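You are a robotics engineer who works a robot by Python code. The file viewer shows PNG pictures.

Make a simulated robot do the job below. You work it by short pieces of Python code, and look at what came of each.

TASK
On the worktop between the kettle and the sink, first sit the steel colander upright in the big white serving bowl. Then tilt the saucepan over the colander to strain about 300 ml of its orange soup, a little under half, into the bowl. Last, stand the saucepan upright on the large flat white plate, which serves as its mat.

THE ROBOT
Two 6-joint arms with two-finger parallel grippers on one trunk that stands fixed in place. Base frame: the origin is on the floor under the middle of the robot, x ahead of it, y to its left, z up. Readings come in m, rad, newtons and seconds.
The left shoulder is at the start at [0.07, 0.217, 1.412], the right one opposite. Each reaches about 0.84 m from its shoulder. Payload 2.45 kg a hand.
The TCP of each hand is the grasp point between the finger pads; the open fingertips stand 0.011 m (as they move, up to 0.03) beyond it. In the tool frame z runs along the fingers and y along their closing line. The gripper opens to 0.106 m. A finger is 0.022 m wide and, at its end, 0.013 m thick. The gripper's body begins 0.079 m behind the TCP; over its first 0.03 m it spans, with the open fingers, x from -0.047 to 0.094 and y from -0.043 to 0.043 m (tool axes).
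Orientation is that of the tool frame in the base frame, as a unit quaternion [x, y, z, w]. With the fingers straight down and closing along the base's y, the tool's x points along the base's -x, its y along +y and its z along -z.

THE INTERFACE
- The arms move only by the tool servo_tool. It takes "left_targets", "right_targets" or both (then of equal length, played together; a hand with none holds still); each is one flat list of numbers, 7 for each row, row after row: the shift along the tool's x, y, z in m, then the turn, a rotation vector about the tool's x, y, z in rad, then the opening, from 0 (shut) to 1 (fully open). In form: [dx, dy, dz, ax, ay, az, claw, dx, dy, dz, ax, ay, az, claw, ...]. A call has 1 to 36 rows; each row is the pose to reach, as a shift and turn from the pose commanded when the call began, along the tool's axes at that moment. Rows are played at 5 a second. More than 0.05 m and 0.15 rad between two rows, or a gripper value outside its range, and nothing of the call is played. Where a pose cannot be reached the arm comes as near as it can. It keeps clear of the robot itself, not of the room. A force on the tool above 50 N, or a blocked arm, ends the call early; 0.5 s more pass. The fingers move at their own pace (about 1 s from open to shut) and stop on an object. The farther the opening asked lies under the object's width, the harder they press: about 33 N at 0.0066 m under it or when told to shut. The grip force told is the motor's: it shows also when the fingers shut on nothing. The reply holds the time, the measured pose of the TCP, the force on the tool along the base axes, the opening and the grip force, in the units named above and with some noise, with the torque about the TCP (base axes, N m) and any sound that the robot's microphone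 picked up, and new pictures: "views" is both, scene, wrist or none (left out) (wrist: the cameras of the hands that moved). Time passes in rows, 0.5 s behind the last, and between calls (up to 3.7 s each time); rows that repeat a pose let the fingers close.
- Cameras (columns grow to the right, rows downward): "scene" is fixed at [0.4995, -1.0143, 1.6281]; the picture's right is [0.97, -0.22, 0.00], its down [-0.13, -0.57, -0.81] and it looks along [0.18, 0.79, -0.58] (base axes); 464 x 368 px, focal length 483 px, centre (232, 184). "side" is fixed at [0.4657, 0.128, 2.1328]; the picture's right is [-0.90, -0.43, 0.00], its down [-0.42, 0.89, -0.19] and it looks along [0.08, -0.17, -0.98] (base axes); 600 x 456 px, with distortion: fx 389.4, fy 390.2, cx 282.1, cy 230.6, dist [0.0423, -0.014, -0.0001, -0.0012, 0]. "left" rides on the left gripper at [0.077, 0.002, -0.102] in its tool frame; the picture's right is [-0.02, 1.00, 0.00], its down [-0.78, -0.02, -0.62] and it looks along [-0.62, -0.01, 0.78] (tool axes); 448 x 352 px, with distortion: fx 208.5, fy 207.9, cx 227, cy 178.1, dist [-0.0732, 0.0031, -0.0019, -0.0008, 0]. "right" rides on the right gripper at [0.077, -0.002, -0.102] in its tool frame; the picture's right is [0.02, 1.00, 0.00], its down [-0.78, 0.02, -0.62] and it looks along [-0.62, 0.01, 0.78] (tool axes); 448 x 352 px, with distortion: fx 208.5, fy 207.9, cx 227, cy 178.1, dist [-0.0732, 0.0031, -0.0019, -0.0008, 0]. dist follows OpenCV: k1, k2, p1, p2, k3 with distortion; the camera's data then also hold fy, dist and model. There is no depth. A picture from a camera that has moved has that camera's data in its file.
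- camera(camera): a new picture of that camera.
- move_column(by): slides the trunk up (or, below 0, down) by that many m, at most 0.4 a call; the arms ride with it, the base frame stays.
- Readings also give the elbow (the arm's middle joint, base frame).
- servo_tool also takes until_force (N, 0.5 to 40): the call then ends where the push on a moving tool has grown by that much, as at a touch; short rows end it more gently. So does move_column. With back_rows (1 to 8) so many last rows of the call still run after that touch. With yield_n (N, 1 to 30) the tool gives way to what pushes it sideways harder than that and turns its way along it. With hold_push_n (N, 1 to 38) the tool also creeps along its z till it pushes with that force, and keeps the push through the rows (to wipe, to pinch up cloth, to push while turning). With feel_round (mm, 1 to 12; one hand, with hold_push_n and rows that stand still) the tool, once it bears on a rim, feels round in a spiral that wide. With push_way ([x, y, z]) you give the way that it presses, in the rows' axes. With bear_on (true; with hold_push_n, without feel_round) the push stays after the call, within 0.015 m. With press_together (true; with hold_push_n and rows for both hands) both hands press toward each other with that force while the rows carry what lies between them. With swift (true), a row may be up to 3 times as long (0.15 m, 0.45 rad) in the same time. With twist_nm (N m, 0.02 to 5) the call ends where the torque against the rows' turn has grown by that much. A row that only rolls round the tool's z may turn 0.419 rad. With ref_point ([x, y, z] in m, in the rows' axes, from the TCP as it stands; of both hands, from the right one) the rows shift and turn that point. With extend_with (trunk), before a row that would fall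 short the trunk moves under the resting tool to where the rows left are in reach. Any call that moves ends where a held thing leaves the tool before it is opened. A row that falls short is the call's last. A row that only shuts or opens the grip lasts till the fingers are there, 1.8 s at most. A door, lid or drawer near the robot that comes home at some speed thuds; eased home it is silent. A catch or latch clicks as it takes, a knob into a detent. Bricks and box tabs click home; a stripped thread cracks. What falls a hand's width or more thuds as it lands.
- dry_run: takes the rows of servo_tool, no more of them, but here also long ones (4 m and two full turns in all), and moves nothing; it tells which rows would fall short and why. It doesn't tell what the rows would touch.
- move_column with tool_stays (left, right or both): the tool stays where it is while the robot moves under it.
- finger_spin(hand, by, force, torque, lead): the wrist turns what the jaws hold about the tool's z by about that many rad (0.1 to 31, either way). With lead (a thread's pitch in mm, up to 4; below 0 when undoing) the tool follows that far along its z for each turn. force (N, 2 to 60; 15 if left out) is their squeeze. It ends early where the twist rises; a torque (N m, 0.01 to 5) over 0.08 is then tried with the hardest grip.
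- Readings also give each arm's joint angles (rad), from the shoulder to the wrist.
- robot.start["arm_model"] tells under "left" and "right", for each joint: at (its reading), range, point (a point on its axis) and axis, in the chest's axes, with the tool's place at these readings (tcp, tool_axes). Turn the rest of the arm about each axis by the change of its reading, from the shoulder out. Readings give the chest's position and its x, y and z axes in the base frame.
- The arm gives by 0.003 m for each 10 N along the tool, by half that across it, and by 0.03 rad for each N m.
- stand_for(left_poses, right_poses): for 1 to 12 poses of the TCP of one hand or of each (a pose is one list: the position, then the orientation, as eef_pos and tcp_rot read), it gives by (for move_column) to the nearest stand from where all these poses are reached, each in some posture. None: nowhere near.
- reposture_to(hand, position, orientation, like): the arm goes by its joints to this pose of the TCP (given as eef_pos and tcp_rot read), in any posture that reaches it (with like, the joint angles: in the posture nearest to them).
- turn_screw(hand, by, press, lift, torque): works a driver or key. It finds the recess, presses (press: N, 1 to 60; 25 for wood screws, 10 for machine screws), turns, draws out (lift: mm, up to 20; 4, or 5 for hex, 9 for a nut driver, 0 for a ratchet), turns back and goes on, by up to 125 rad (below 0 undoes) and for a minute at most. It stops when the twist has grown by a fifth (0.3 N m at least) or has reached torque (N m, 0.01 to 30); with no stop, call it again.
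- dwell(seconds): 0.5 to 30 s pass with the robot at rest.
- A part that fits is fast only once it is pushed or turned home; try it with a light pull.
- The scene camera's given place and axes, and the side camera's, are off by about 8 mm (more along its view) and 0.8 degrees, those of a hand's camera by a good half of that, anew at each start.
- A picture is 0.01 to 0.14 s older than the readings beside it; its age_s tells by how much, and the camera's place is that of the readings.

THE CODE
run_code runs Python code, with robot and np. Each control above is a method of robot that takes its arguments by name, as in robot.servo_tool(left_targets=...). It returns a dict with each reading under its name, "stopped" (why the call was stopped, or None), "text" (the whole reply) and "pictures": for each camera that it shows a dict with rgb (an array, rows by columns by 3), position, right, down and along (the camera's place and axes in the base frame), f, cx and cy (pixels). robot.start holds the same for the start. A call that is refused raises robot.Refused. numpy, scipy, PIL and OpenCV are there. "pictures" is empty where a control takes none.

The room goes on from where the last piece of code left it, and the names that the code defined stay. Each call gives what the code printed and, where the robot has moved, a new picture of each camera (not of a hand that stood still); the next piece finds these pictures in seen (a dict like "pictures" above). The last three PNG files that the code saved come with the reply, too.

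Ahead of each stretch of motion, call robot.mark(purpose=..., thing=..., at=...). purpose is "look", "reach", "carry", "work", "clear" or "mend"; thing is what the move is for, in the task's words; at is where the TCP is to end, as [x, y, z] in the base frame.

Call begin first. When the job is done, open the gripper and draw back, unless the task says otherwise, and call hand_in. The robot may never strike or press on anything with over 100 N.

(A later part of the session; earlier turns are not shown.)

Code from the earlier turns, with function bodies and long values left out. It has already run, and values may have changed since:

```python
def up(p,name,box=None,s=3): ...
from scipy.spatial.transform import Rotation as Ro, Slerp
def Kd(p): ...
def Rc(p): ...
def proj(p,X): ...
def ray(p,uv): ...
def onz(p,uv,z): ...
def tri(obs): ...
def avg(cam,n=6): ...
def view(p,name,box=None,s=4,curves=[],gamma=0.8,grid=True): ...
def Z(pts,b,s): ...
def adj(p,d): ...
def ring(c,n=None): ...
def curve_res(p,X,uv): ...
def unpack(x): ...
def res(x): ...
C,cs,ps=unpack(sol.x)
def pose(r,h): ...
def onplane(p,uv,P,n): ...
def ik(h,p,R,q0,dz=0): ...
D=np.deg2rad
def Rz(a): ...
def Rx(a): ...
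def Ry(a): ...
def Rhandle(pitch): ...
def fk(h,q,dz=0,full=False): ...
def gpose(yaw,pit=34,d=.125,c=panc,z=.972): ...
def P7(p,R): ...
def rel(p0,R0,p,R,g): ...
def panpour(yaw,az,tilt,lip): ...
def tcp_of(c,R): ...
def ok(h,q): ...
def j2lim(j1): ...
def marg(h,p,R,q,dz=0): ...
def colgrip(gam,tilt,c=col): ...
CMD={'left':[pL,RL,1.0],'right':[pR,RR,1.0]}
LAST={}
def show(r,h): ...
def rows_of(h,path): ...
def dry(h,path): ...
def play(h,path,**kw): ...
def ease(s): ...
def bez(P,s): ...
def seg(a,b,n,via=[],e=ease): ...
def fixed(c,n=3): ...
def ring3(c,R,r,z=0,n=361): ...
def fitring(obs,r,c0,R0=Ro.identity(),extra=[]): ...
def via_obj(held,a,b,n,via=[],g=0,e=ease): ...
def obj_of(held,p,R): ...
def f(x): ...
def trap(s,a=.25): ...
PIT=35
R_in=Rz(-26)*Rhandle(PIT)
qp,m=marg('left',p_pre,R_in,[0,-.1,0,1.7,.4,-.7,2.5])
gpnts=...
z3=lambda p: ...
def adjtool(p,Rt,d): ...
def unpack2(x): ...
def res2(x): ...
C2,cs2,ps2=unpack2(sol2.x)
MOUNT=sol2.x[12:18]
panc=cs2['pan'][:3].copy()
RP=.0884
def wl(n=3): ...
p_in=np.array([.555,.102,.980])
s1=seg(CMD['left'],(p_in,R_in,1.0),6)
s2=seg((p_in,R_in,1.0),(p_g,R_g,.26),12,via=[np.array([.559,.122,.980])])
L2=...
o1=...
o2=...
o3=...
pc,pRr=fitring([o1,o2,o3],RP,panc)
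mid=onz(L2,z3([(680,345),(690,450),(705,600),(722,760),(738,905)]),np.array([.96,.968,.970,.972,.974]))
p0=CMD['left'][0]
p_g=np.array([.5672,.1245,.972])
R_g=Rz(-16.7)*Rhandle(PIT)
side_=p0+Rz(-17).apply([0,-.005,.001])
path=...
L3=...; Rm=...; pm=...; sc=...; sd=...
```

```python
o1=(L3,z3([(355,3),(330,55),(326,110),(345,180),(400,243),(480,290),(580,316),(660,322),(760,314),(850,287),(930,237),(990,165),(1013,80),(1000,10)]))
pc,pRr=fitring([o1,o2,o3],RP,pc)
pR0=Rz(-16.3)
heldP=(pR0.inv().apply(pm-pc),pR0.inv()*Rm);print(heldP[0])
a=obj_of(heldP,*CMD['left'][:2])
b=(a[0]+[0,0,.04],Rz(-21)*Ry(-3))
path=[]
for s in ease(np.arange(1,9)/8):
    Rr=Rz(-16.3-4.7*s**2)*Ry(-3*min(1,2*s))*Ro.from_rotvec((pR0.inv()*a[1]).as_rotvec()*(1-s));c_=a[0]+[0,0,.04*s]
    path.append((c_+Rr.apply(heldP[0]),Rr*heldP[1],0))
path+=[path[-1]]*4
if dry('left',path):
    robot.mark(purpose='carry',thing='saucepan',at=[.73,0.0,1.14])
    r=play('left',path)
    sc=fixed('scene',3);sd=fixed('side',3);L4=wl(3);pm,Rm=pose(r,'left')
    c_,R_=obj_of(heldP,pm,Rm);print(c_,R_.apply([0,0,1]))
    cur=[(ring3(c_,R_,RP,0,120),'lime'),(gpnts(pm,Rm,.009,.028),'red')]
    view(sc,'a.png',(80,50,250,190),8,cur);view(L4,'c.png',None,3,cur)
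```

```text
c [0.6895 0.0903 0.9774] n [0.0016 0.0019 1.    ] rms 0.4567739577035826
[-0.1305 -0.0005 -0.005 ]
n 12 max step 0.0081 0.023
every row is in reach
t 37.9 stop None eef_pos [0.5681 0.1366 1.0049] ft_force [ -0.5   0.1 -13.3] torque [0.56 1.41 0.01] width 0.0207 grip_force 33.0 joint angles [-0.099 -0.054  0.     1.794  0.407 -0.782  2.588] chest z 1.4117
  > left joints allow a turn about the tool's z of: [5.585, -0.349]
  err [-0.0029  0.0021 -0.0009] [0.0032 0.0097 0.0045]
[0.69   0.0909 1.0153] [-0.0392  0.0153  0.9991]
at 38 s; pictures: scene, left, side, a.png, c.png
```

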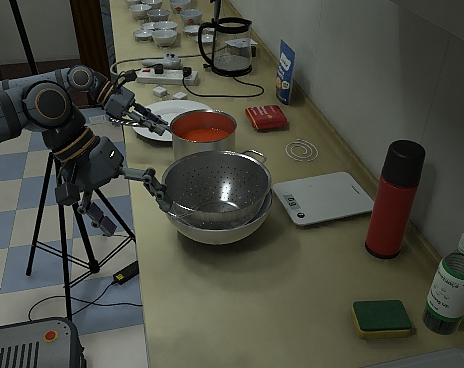

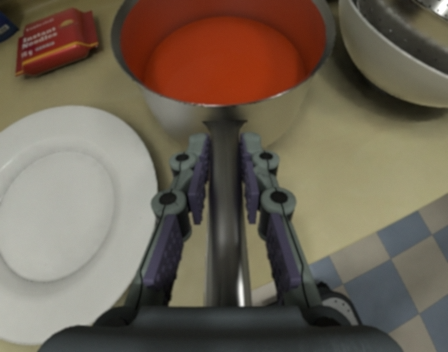

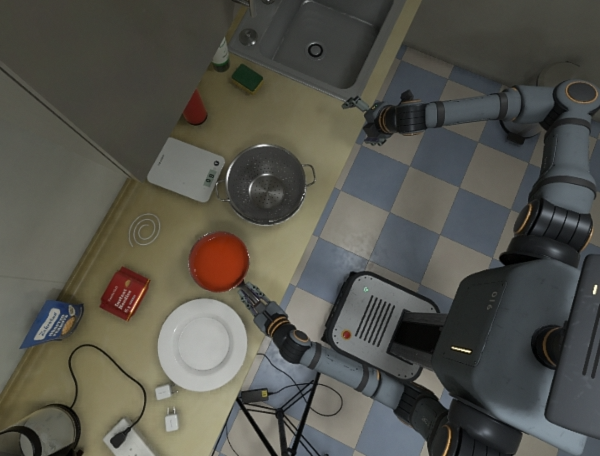

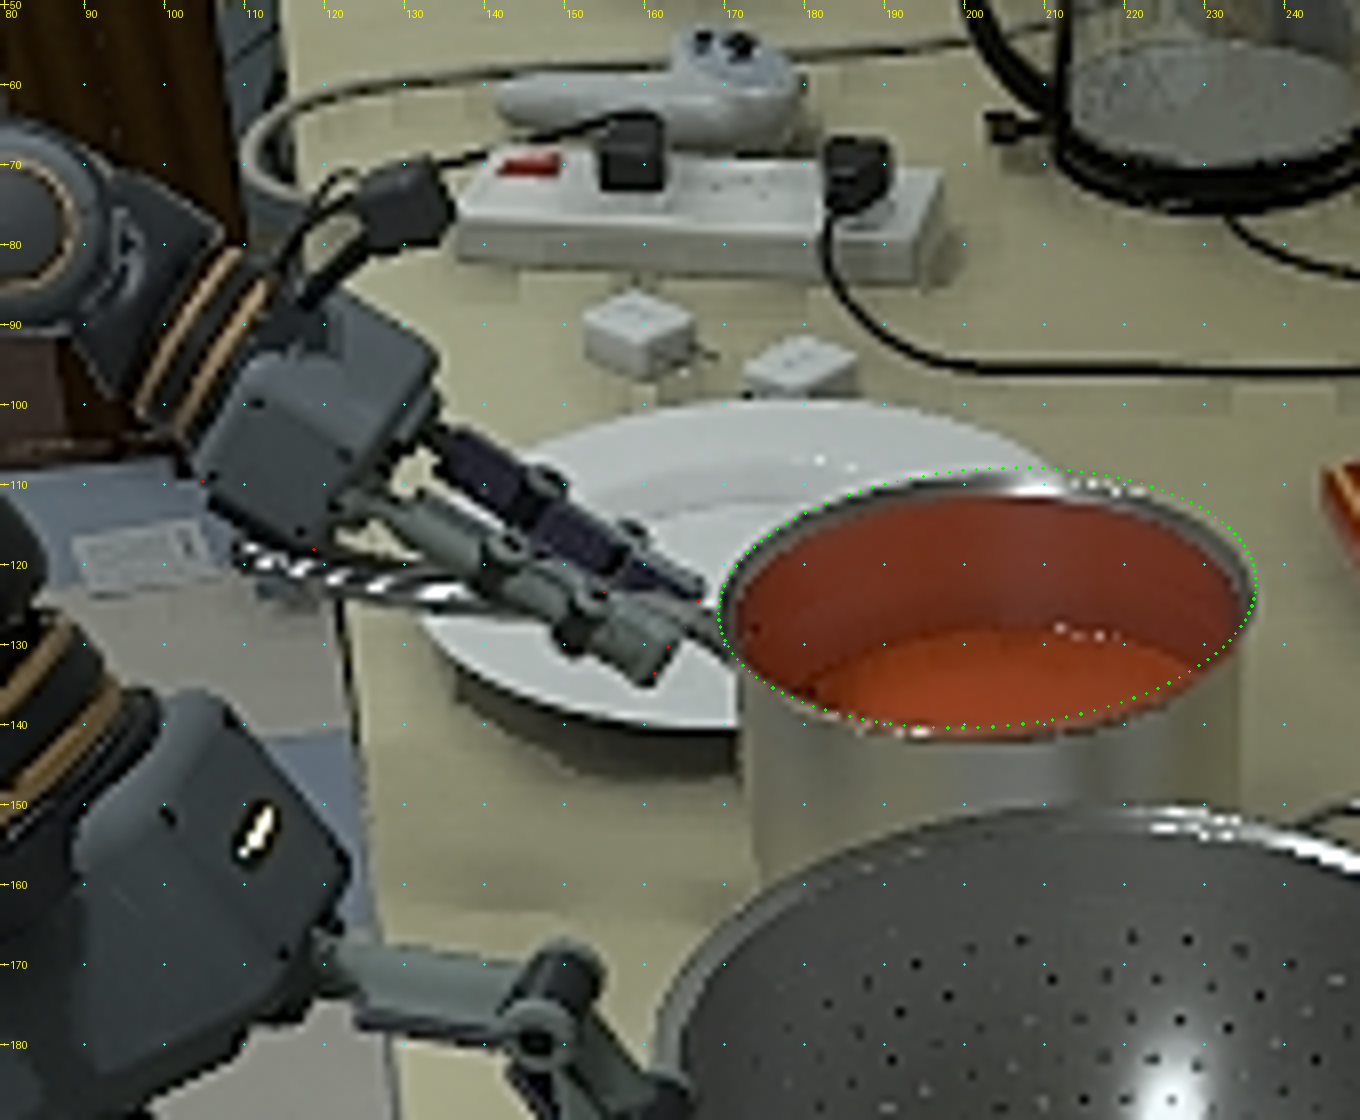

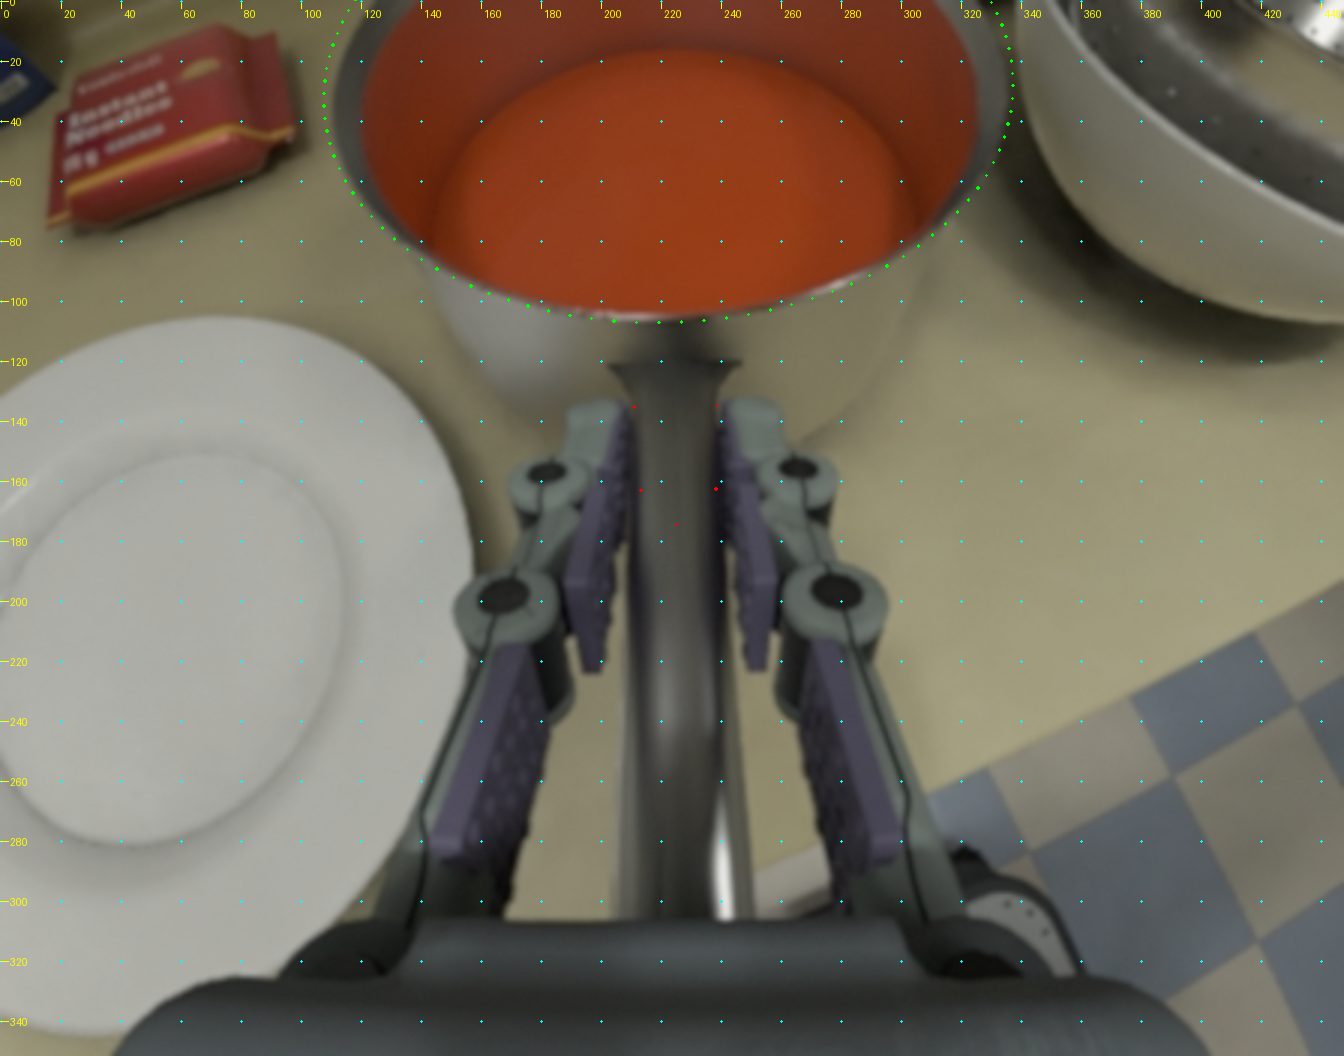

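```python
print(r['text'])
x=robot.camera(camera='left');print(x.keys(),x['text'])
o1=(L4,z3([(372,3),(340,60),(333,120),(352,187),(402,243),(480,290),(580,316),(660,322),(760,313),(850,286),(928,235),(985,165),(1005,90),(988,10)]))
o3=(sc,Z([(720,612),(758,548),(850,494),(990,473),(1120,487),(1210,533),(1255,602),(1215,678),(1110,728),(980,744),(850,727),(760,682)],(80,50),8))
pc,pRr=fitring([o1,o3],RP,c_,R_)
print((R_.inv()*pRr).as_rotvec(),R_.inv().apply(pc-c_))
# volume model
HP=.0865;rin=.0833
gx,gy=np.meshgrid(np.linspace(-.09,.09,361),np.linspace(-.09,.09,361));gr=np.hypot(gx,gy)
def floor_(H=HP,fil=.008):
    f=np.full(gr.shape,-H);m=gr>rin-fil
    f[m]=-H+fil-np.sqrt(np.clip(fil**2-(gr[m]-rin+fil)**2,0,1))
    f[gr>rin]=(-.0057+(gr[gr>rin]-rin)*1.4);f[gr>.0875]=1
    return f
FL=floor_()
def vol(t,head=0): return np.clip(np.tan(D(t))*(gx-.0875)+head/np.cos(D(t))-FL,0,None).sum()*(.0005**2)*1e6
print('V0',vol(0,-.0555))
print([(t,round(vol(t)),round(vol(t,.002))) for t in range(28,54,2)])
```

```text
t: 37.9
left_eef_pos: [0.5681, 0.1366, 1.0049]
left_tcp_rot: [0.863, -0.161, 0.47, 0.088]
left_ft_force: [-0.5, 0.1, -13.3]
left_mean force: [0.0, -0.03, -12.51]
left_torque: [0.56, 1.41, 0.01]
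left_width: 0.0207
left_grip_force: 33.0
left_joint angles: [-0.099, -0.054, 0.0, 1.794, 0.407, -0.782, 2.588]
left_elbow: [0.0681, 0.1992, 1.1093]
right_eef_pos: [0.4916, -0.4105, 1.1403]
right_tcp_rot: [-0.551, 0.788, -0.226, 0.156]
right_ft_force: [-0.2, -0.3, 0.0]
right_mean force: [-0.13, -0.06, 0.2]
right_torque: [-0.01, -0.01, -0.04]
right_width: 0.1055
right_grip_force: 0.0
right_joint angles: [-0.185, 1.396, 0.0, 2.121, 0.859, -1.171, -0.567]
right_elbow: [0.0893, -0.5096, 1.3575]
left joints allow a turn about the tool's z of: [5.585, -0.349]
trunk travel left (down, up): [-0.884, 0.056]
chest position: [0.0062, -0.0016, 1.4117]
chest axes: [[1.0, 0.0, -0.004], [0.0, 1.0, 0.001], [0.004, -0.001, 1.0]]
dict_keys(['stopped', 'text', 'taken', 'pictures']) taken
c [0.6913 0.0905 1.0114] n [-0.0125  0.0068  0.9999] rms 0.6374406768282486
[-0.0014  0.028  -0.    ] [ 0.0012  0.     -0.004 ]
V0 668.7467758018256
[(28, 866, 915), (30, 787, 835), (32, 714, 759), (34, 646, 689), (36, 585, 626), (38, 530, 568), (40, 479, 515), (42, 433, 467), (44, 391, 423), (46, 352, 383), (48, 317, 346), (50, 284, 312), (52, 255, 280)]
at 38 s; pictures: none, as the robot has not moved
```

```python
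heldP=(pRr.inv().apply(pm-pc),pRr.inv()*Rm)
colc=np.array([.6705,-.1785,1.026])
CP=np.vstack([ring([colc[0],colc[1],colc[2]-dz,rr],120) for dz,rr in((0,.12),(0,.115),(.01,.111),(.02,.108),(.03,.105),(.05,.097))]+[[colc+[rr*np.cos(D(t)),rr*np.sin(D(t)),0] for rr in(.13,.15) for t in list(range(22,56,4))+list(range(202,236,4))]])
def clear(c,R):
    L=R.inv().apply(CP-c);dr=np.hypot(L[:,0],L[:,1])-.0855;dz=np.maximum(-.09-L[:,2],L[:,2])
    return (np.hypot(np.maximum(dr,0),np.maximum(dz,0))+np.minimum(np.maximum(dr,dz),0)).min()
def T(c,R,g=0): return (c+R.apply(heldP[0]),R*heldP[1],g)
YAW,AZ=-80,-163
def pour(t):
    lz=np.interp(t,[0,20,33,46,52],[1.140,1.104,1.080,1.062,1.058])
    return panpour(YAW,AZ,t,np.array([.660,-.160,lz]))
q=np.array([0.6,-.2,0,1.2,.9,-1.2,2.0])
for t in(0,10,20,25,33,40,46,52):
    c_,R_=pour(t);q,m=marg('left',*T(c_,R_)[:2],q);print(t,c_,round(clear(c_,R_),4),q.round(2),round(m,3))
def sm(s,a,b): return ease(np.clip((s-a)/(b-a),0,1))
def carry_pose(s,c0,yaw0,e0,tend):
    c1,R1=pour(tend)
    c=bez([c0,c0+[0,0,.13],np.array([.70,.02,1.17]),np.r_[c1[0]-.01,c1[1]+.04,1.155],c1],s)
    u=np.clip((c0[1]-c[1])/(c0[1]-c1[1]),0,1)
    yaw=yaw0+(YAW-yaw0)*(.9*u+.1*s);t=tend*np.clip((s-.45)/.55,0,1)**1.5
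    _,R=panpour(yaw,yaw+AZ-YAW,t,np.zeros(3));return c,R*Ro.from_rotvec(e0*(1-s))
a=obj_of(heldP,*CMD['left'][:2]);e0=(Rz(-21).inv()*a[1]).as_rotvec()
n=30;objp=[carry_pose(s,a[0],-21,e0,25) for s in ease(np.arange(1,n+1)/n)]
q=np.array(r['left_joint angles'])
for c_,R_ in objp:
    q,m=marg('left',*T(c_,R_)[:2],q);print(c_,round(clear(c_,R_),3),q.round(2),round(m,3))
path=[T(*o) for o in objp]
dry('left',path+[T(*pour(t)) for t in(30,35,40,45,50)])
```

```text
0 [ 0.7446 -0.1341  1.14  ] 0.024 [ 1.22 -0.07  0.    0.19  0.98 -1.25  1.57] -9
10 [ 0.7433 -0.1345  1.1374] 0.0159 [ 1.07 -0.08  0.    0.47  0.91 -1.27  1.55] 0.012
20 [ 0.7395 -0.1357  1.1343] 0.008 [ 0.89 -0.1   0.    0.8   0.83 -1.25  1.53] 0.174
25 [ 0.7367 -0.1365  1.1322] 0.0039 [ 0.82 -0.11  0.    0.91  0.79 -1.23  1.49] 0.198
33 [ 0.731  -0.1383  1.1282] -0.0012 [ 0.72 -0.14  0.    1.06  0.74 -1.19  1.42] 0.15
40 [ 0.7248 -0.1402  1.1272] -0.0022 [ 0.63 -0.16  0.    1.18  0.7  -1.15  1.34] 0.106
46 [ 0.7188 -0.142   1.1257] -0.0017 [ 0.57 -0.18  0.    1.26  0.68 -1.1   1.26] 0.064
52 [ 0.7121 -0.1441  1.1277] -0.0009 [ 0.5  -0.21  0.    1.35  0.65 -1.06  1.18] 0.017
[0.6939 0.0879 1.015 ] 0.063 [-0.09 -0.05  0.    1.79  0.42 -0.78  2.58] 0.11
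[0.6939 0.0878 1.0192] 0.062 [-0.09 -0.05  0.    1.8   0.41 -0.79  2.59] 0.11
[0.6939 0.0876 1.026 ] 0.062 [-0.09 -0.05  0.    1.82  0.41 -0.82  2.6 ] 0.111
[0.694  0.0871 1.035 ] 0.061 [-0.08 -0.05  0.    1.84  0.4  -0.84  2.61] 0.112
[0.6941 0.0861 1.0457] 0.06 [-0.08 -0.05  0.    1.87  0.4  -0.88  2.62] 0.114
[0.6943 0.0842 1.0578] 0.058 [-0.06 -0.04  0.    1.9   0.4  -0.92  2.63] 0.118
[0.6946 0.0813 1.0707] 0.055 [-0.05 -0.04  0.    1.92  0.4  -0.96  2.64] 0.123
[0.6951 0.0772 1.0837] 0.051 [-0.03 -0.03  0.    1.94  0.41 -1.01  2.64] 0.131
[0.6959 0.0714 1.0965] 0.045 [-0.   -0.02  0.    1.96  0.43 -1.05  2.64] 0.141
[0.6969 0.064  1.1085] 0.038 [ 0.03 -0.01  0.    1.96  0.46 -1.1   2.63] 0.152
[0.6982 0.0549 1.1194] 0.029 [ 0.07  0.    0.    1.95  0.5  -1.14  2.61] 0.164
[0.6999 0.0439 1.1289] 0.023 [ 0.12  0.02  0.    1.93  0.54 -1.19  2.58] 0.175
[0.702  0.0314 1.1368] 0.022 [ 0.17  0.02  0.    1.9   0.59 -1.23  2.55] 0.183
[0.7044 0.0174 1.143 ] 0.027 [ 0.22  0.03  0.    1.85  0.64 -1.26  2.5 ] 0.188
[0.7071 0.0023 1.1475] 0.031 [ 0.28  0.02  0.    1.79  0.67 -1.3   2.44] 0.183
[ 0.71   -0.0135  1.1504] 0.032 [ 0.34  0.01  0.    1.72  0.7  -1.32  2.37] 0.187
[ 0.7131 -0.0296  1.1519] 0.031 [ 0.4  -0.    0.    1.65  0.72 -1.34  2.28] 0.189
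[ 0.7163 -0.0456  1.1522] 0.029 [ 0.45 -0.02  0.    1.56  0.73 -1.36  2.19] 0.192
[ 0.7195 -0.0609  1.1514] 0.026 [ 0.51 -0.03  0.    1.48  0.74 -1.36  2.1 ] 0.194
[ 0.7226 -0.0753  1.1499] 0.023 [ 0.57 -0.05  0.    1.39  0.75 -1.36  2.01] 0.196
[ 0.7254 -0.0883  1.1478] 0.019 [ 0.62 -0.06  0.    1.3   0.75 -1.35  1.92] 0.198
[ 0.728  -0.0997  1.1454] 0.016 [ 0.66 -0.08  0.    1.22  0.76 -1.34  1.83] 0.197
[ 0.7302 -0.1095  1.1428] 0.014 [ 0.71 -0.09  0.    1.14  0.76 -1.32  1.76] 0.197
[ 0.7321 -0.1175  1.1403] 0.011 [ 0.74 -0.09  0.    1.08  0.77 -1.3   1.69] 0.197
[ 0.7336 -0.1239  1.138 ] 0.009 [ 0.77 -0.1   0.    1.02  0.78 -1.28  1.63] 0.198
[ 0.7348 -0.1288  1.136 ] 0.007 [ 0.79 -0.11  0.    0.98  0.78 -1.27  1.58] 0.198
[ 0.7357 -0.1324  1.1344] 0.006 [ 0.8  -0.11  0.    0.95  0.79 -1.25  1.54] 0.198
[ 0.7363 -0.1347  1.1332] 0.006 [ 0.81 -0.11  0.    0.93  0.79 -1.24  1.51] 0.198
[ 0.7366 -0.1361  1.1324] 0.004 [ 0.82 -0.11  0.    0.91  0.79 -1.24  1.5 ] 0.198
[ 0.7367 -0.1365  1.1322] 0.004 [ 0.82 -0.11  0.    0.91  0.79 -1.23  1.49] 0.198
n 35 max step 0.0152 0.087
every row is in reach
at 38 s; pictures: scene, side
```

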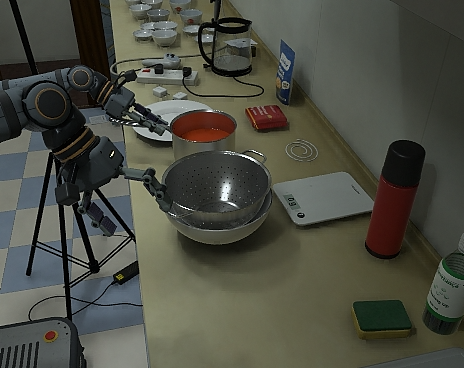

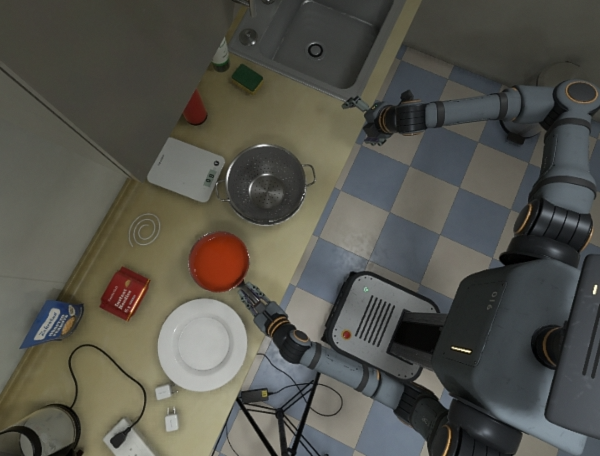

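```python
YAW,AZ=-82,-166
def pour(t):
    lz=np.interp(t,[0,20,33,46,52],[1.145,1.116,1.093,1.075,1.070])
    return panpour(YAW,AZ,t,np.array([.660,-.168,lz]))
good=True
for t in(20,25,33,40,46,52):
    c_,R_=pour(t);q,m=marg('left',*T(c_,R_)[:2],q);print(t,c_,round(clear(c_,R_),4),q.round(2),round(m,3));good&=clear(c_,R_)>.01
n=30;objp=[carry_pose(s,a[0],-21,e0,25) for s in ease(np.arange(1,n+1)/n)]
mc=min(clear(*o) for o in objp);print(mc)
path=[T(*o) for o in objp]
def look(names=('a.png','b.png','c.png')):
    global sc,sd,Lw,Rw,pm,Rm,c_,R_
    sc=fixed('scene',3);sd=fixed('side',3);Lw=wl(3);pm,Rm=pose(LAST['r'],'left')
    c_,R_=obj_of(heldP,pm,Rm);print('pan',c_,'tilt',np.degrees(np.arccos(R_.apply([0,0,1])[2])),'mean',LAST['r'].get('left_mean force'))
    cur=[(ring3(c_,R_,RP,0,60),'lime')]
    view(sc,names[0],(140,70,310,240),7,cur);view(sd,names[1],(180,130,330,280),7,cur);view(Lw,names[2],None,3,cur)
if good and mc>.012 and dry('left',path+[T(*pour(t)) for t in(30,35,40,45,50)]):
    r=play('left',path+[path[-1]]*6)
    look()
```

```text
20 [ 0.7407 -0.1479  1.1463] 0.0219 [ 0.97 -0.11  0.    0.68  0.85 -1.25  1.49] 0.117
25 [ 0.7378 -0.1486  1.1446] 0.0186 [ 0.89 -0.12  0.    0.82  0.81 -1.23  1.46] 0.184
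33 [ 0.732  -0.15    1.1412] 0.0135 [ 0.78 -0.14  0.    0.99  0.77 -1.2   1.39] 0.157
40 [ 0.7258 -0.1516  1.1402] 0.0117 [ 0.69 -0.16  0.    1.11  0.73 -1.16  1.32] 0.114
46 [ 0.7197 -0.1531  1.1387] 0.0105 [ 0.62 -0.18  0.    1.2   0.71 -1.12  1.24] 0.077
52 [ 0.7129 -0.1548  1.1397] 0.0126 [ 0.55 -0.21  0.    1.29  0.69 -1.08  1.16] 0.035
0.018646497008047196
n 35 max step 0.0163 0.087
every row is in reach
t 46.1 stop None eef_pos [ 0.7171 -0.0176  1.1463] ft_force [ -0.5  -0.3 -12.9] torque [1.41 0.37 0.01] width 0.0207 grip_force 33.3 joint angles [ 0.862 -0.126  0.     0.874  0.799 -1.246  1.478] chest z 1.4116
  > left joints allow a turn about the tool's z of: [4.363, -1.396]
  err [-0.0026  0.0006  0.0003] [ 0.0012 -0.0007  0.004 ]
pan [ 0.7357 -0.148   1.1448] tilt 25.055942870115743 mean [-0.19, -0.04, -12.65]
at 47 s; pictures: scene, left, side, a.png, b.png, c.png
```

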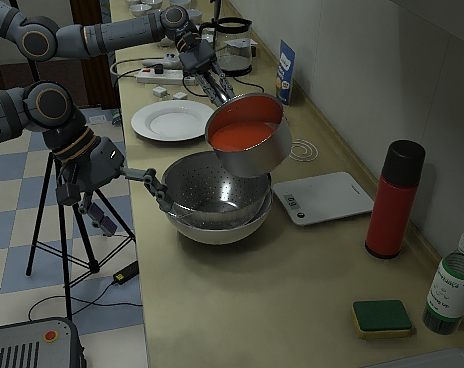

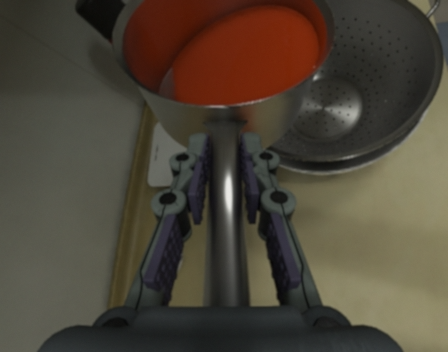

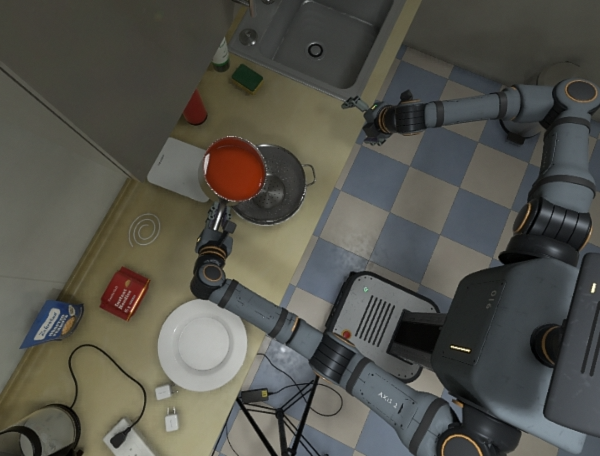

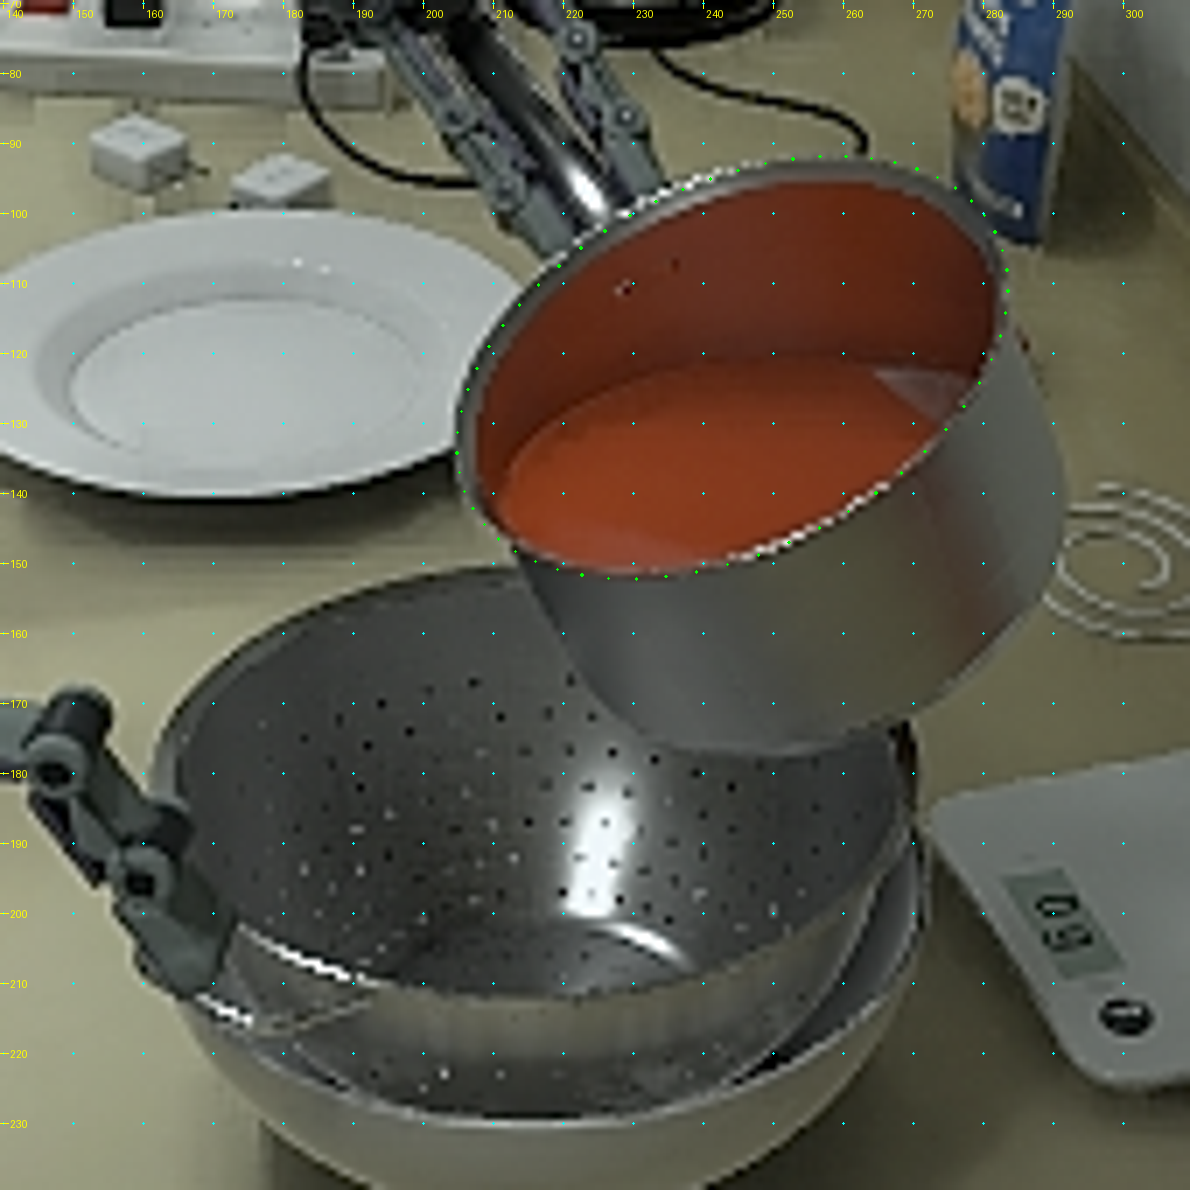

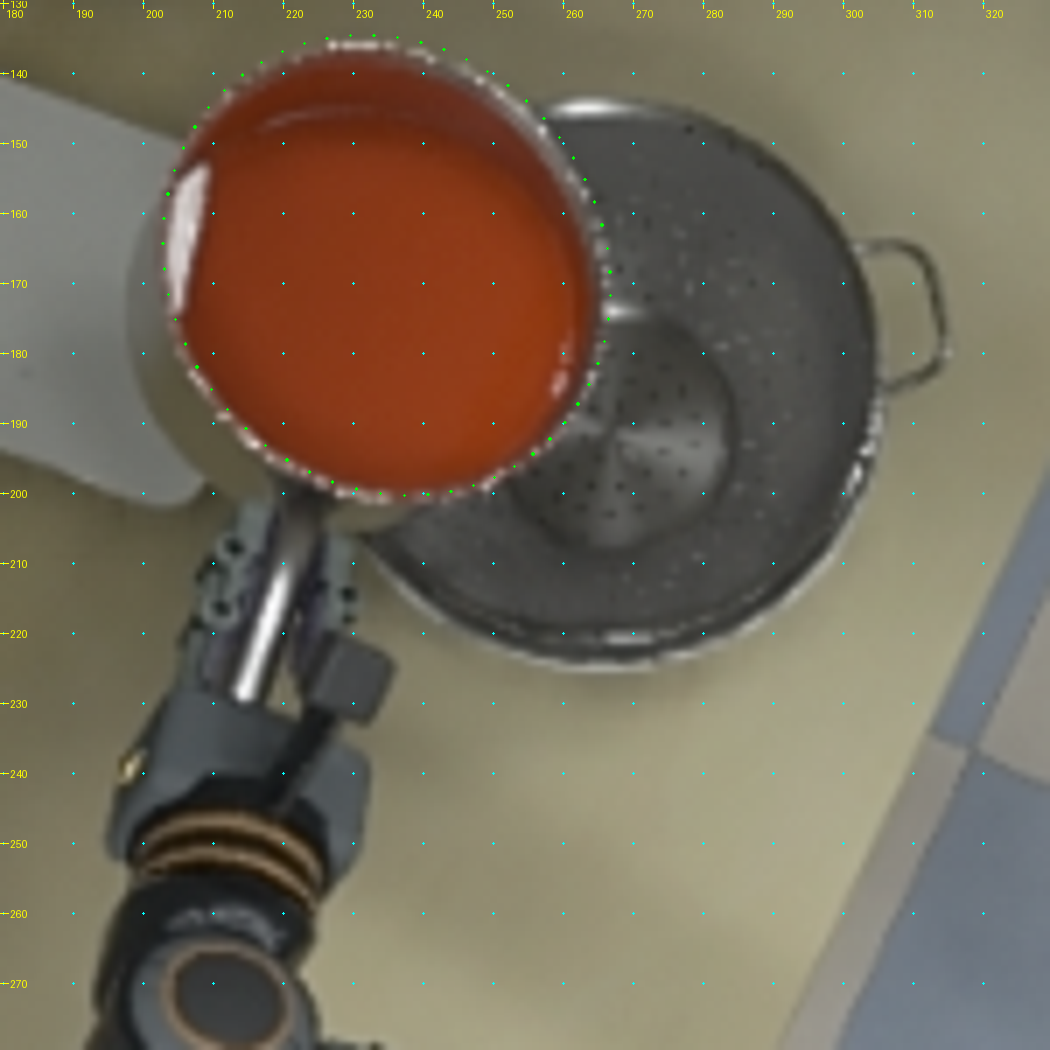

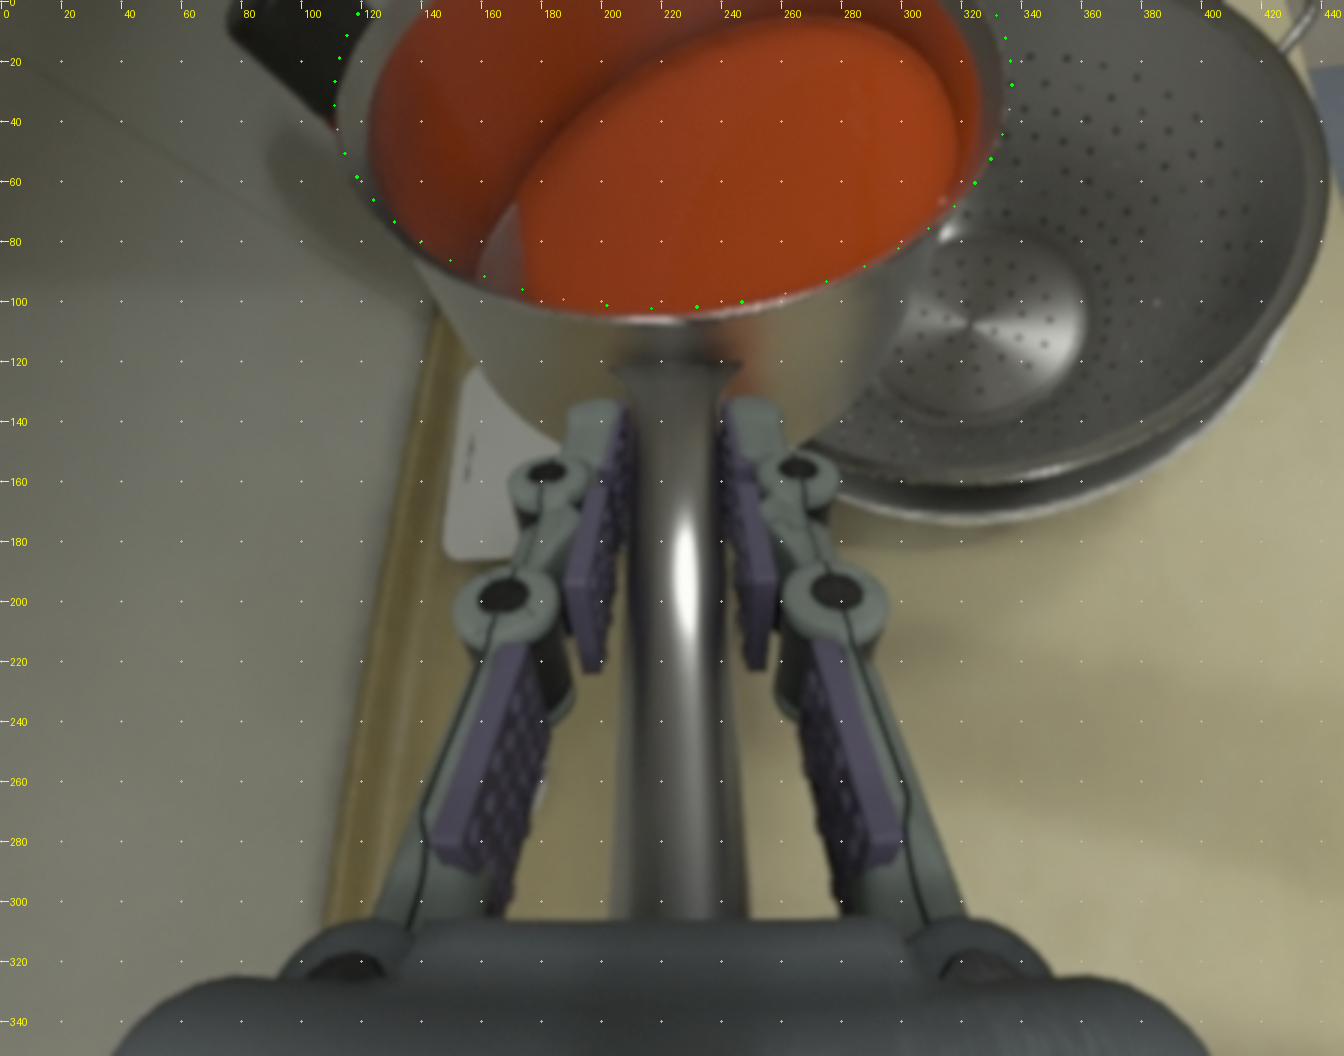

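```python
def chordvol(obs):
    n_=R_.apply([0,0,1]);t=np.degrees(np.arccos(n_[2]));lipz=c_[2]-.0875*np.sin(D(t))
    for p,uv in obs:
        X=onplane(p,uv,c_-n_*HP,n_);print('level vs lip',X[:,2]-lipz,[round(vol(t,h)) for h in X[:,2]-lipz])
chordvol([(Lw,z3([(518,215),(524,285)])),(sd,Z([(208,175),(186,305)],(180,130),7)),(sc,Z([(878,378),(930,415)],(140,70),7))])
ts=np.r_[25.8,27.8,30.2,32.2,np.linspace(33.6,41.6,11),42]
path=[T(*pour(t)) for t in ts];path+=[path[-1]]*3
robot.mark(purpose='work',thing='saucepan',at=path[-1][0].tolist())
r=play('left',path);print(r.get('left_mean force'))
look()
```

```text
level vs lip [-0.0154 -0.0159] [626, 614]
level vs lip [-0.0155 -0.017 ] [624, 590]
level vs lip [-0.0176 -0.0168] [578, 595]
t 50.7 stop None eef_pos [ 0.7008 -0.0211  1.1463] ft_force [ -0.4   0.2 -12.2] torque [1.39 0.46 0.  ] width 0.0207 grip_force 33.1 joint angles [ 0.644 -0.173  0.     1.187  0.723 -1.155  1.306] chest z 1.4116
  > left joints allow a turn about the tool's z of: [4.189, -1.571]
  err [-0.0039  0.0008  0.0011] [-0.0062  0.002   0.0032]
[-0.08, -0.51, -12.27]
pan [ 0.7203 -0.1513  1.1416] tilt 41.80175642937767 mean [-0.08, -0.51, -12.27]
at 52 s; pictures: scene, left, side, a.png, b.png, c.png
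```

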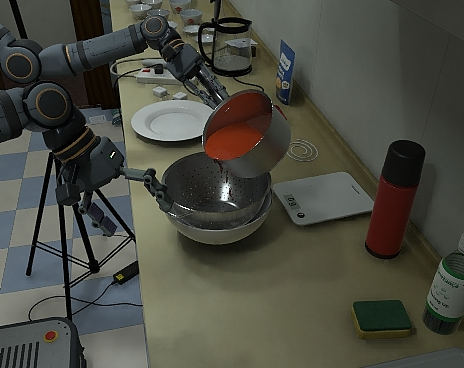

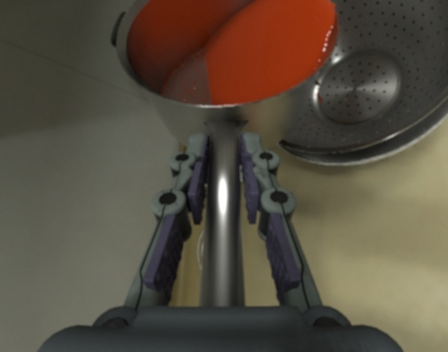

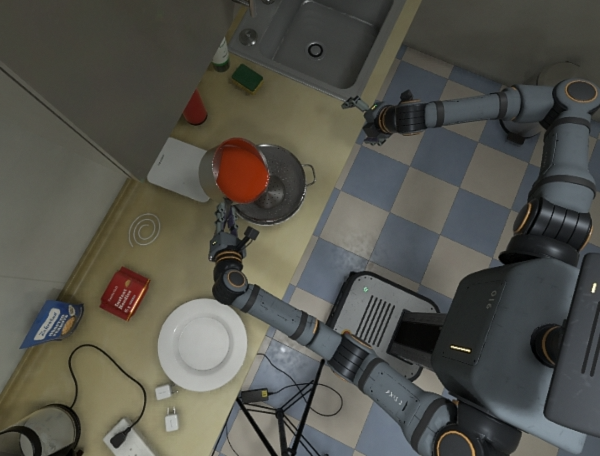

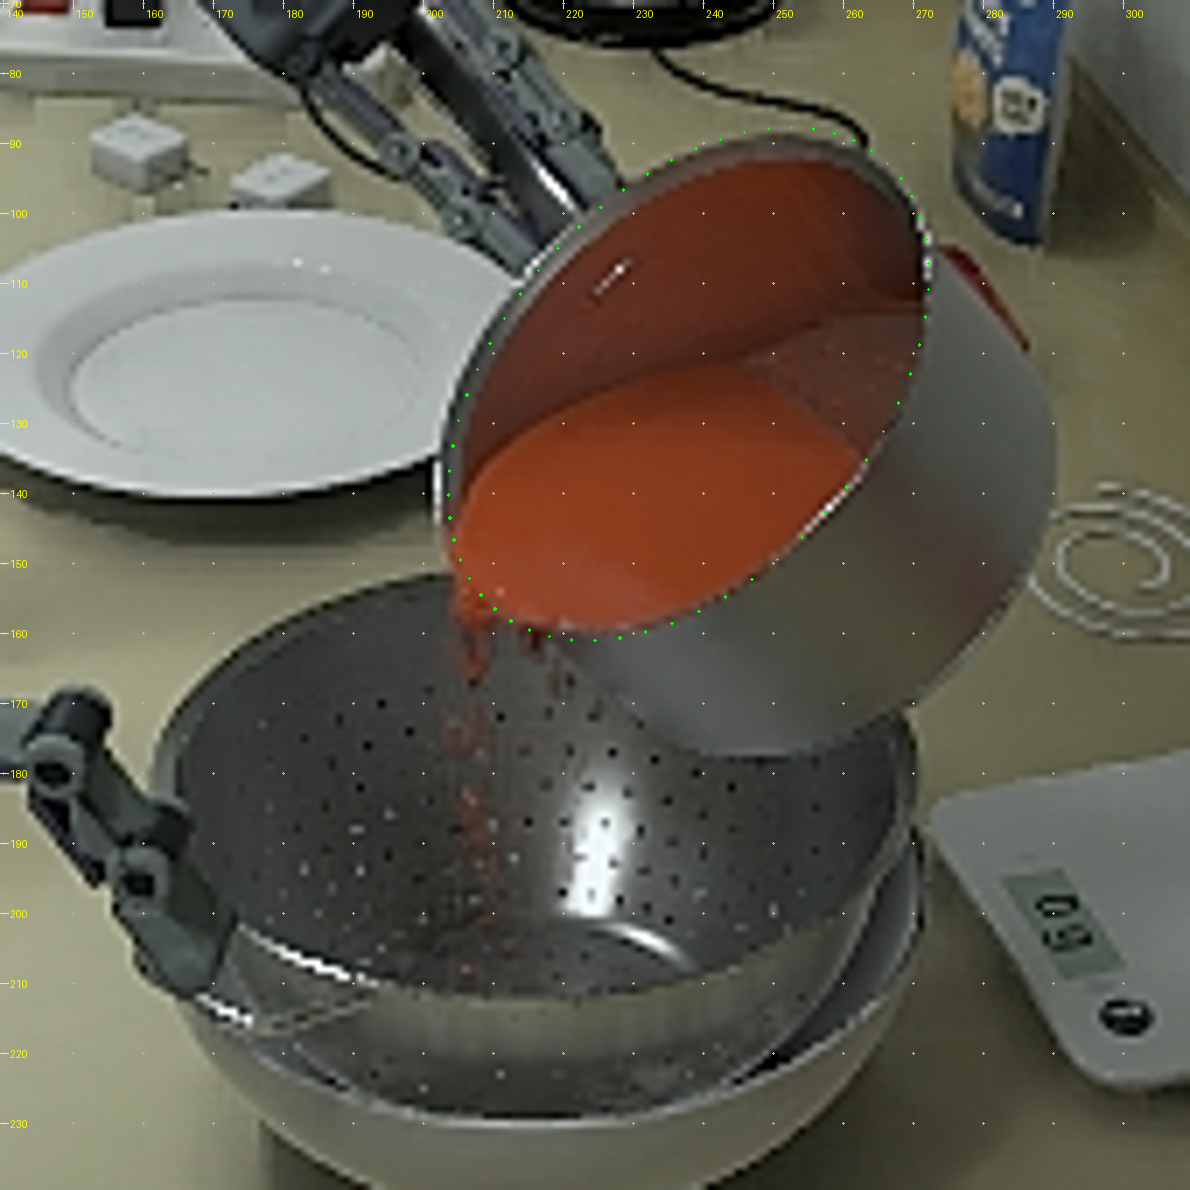

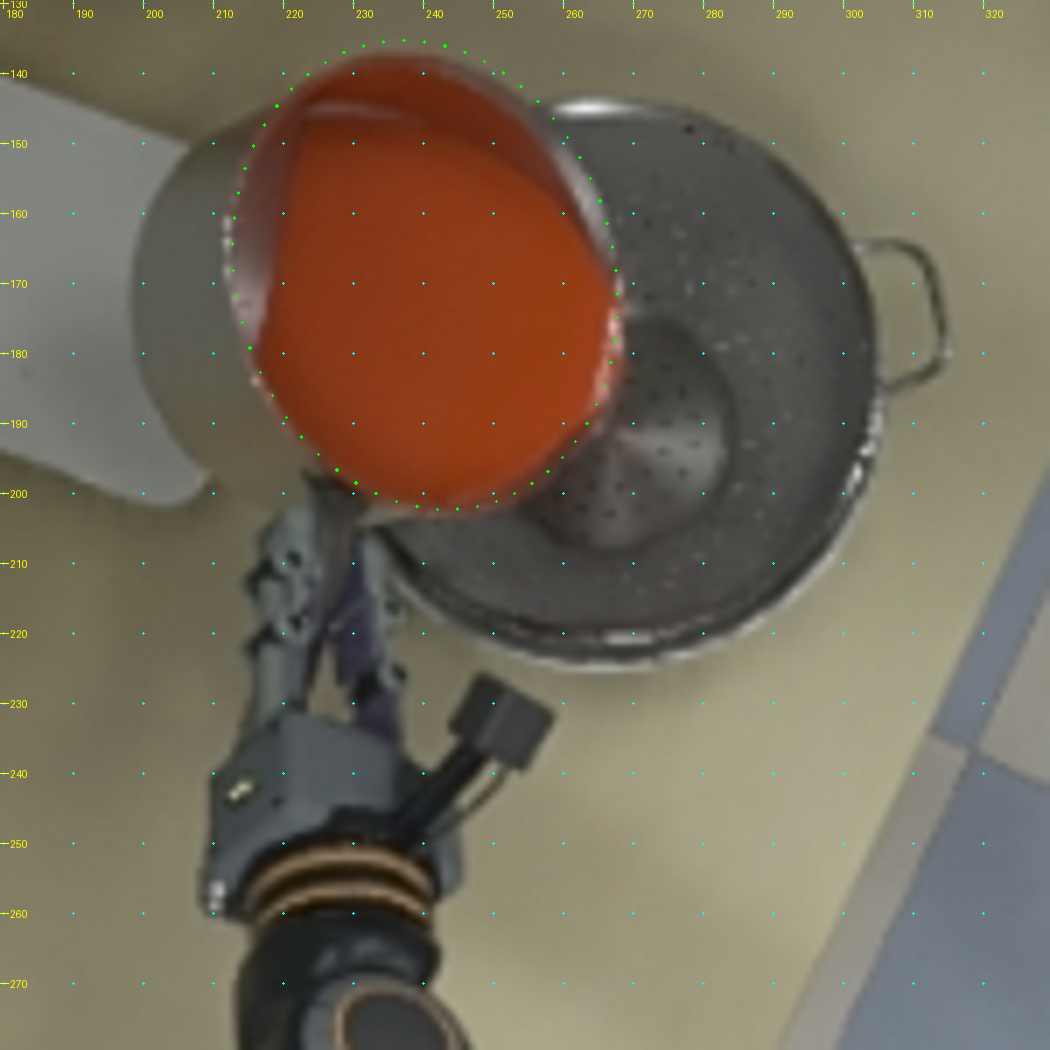

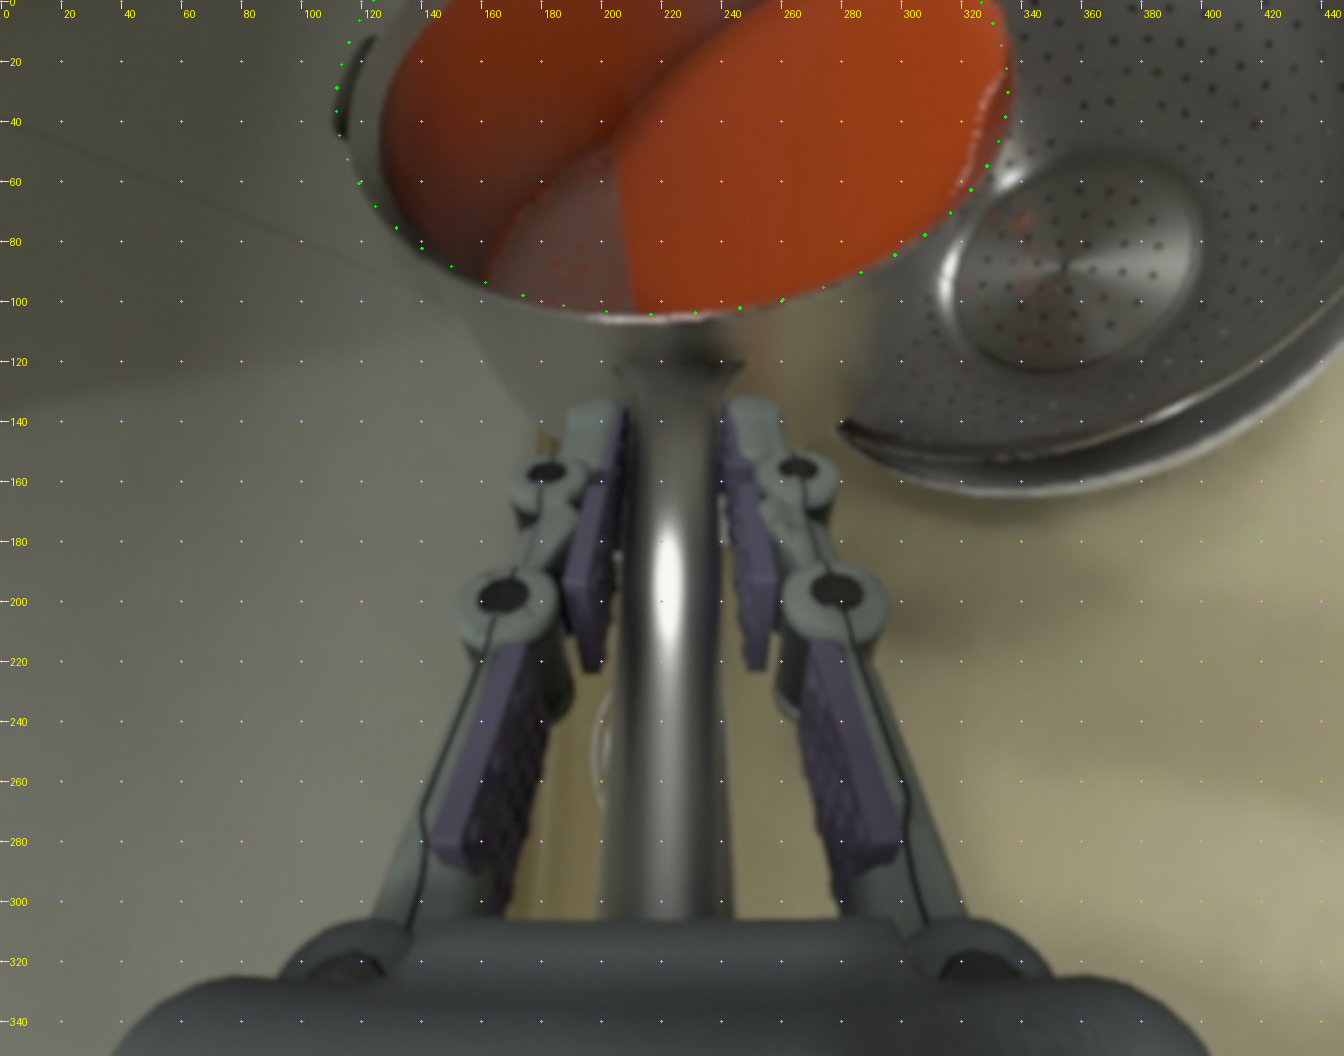

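```python
prev=(sc,sd,Lw,c_,R_)
ts=np.r_[42.5,np.linspace(43.5,48.6,6),49]
path=[T(*pour(t)) for t in ts];path+=[path[-1]]*8
r=play('left',path);print(r.get('left_mean force'))
look()
now=(c_,R_)
o1=(prev[2],z3([(395,5),(355,70),(345,140),(365,200),(415,252),(490,295),(580,318),(660,322),(760,311),(850,282),(928,230),(985,160)]))
o3=(prev[0],Z([(435,480),(455,380),(520,268),(620,188),(720,143),(790,133),(870,155),(920,205),(932,280),(905,380),(830,510),(730,588),(600,632),(520,620)],(140,70),7))
c_,R_=fitring([o1,o3],RP,prev[3],prev[4]);print(np.degrees(np.arccos(R_.apply([0,0,1])[2])))
chordvol([(prev[2],z3([(617,180),(634,300)])),(prev[1],Z([(298,150),(260,340)],(180,130),7)),(prev[0],Z([(760,380),(855,448)],(140,70),7))])
c_,R_=now
```

```text
t 59.6 stop None eef_pos [ 0.6928 -0.0229  1.1471] ft_force [ 0.4 -1.1 -9.8] torque [ 1.17  0.45 -0.02] width 0.0207 grip_force 32.7 joint angles [ 0.565 -0.197  0.     1.285  0.695 -1.107  1.211] chest z 1.4124
  > left joints allow a turn about the tool's z of: [4.189, -1.745]
  err [-0.0037  0.001   0.0008] [-0.0044  0.0016  0.0037]
[-0.12, 0.13, -10.48]
pan [ 0.7131 -0.1529  1.1407] tilt 48.85230832534418 mean [-0.12, 0.13, -10.48]
c [ 0.7198 -0.1492  1.1415] n [-0.6031 -0.1626  0.7809] rms 0.7712159611386896
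38.65364746548535
level vs lip [0.0021 0.0016] [553, 543]
level vs lip [0.0033 0.0021] [575, 552]
level vs lip [0.0006 0.0028] [524, 565]
at 61 s; pictures: scene, left, side, a.png, b.png, c.png
```

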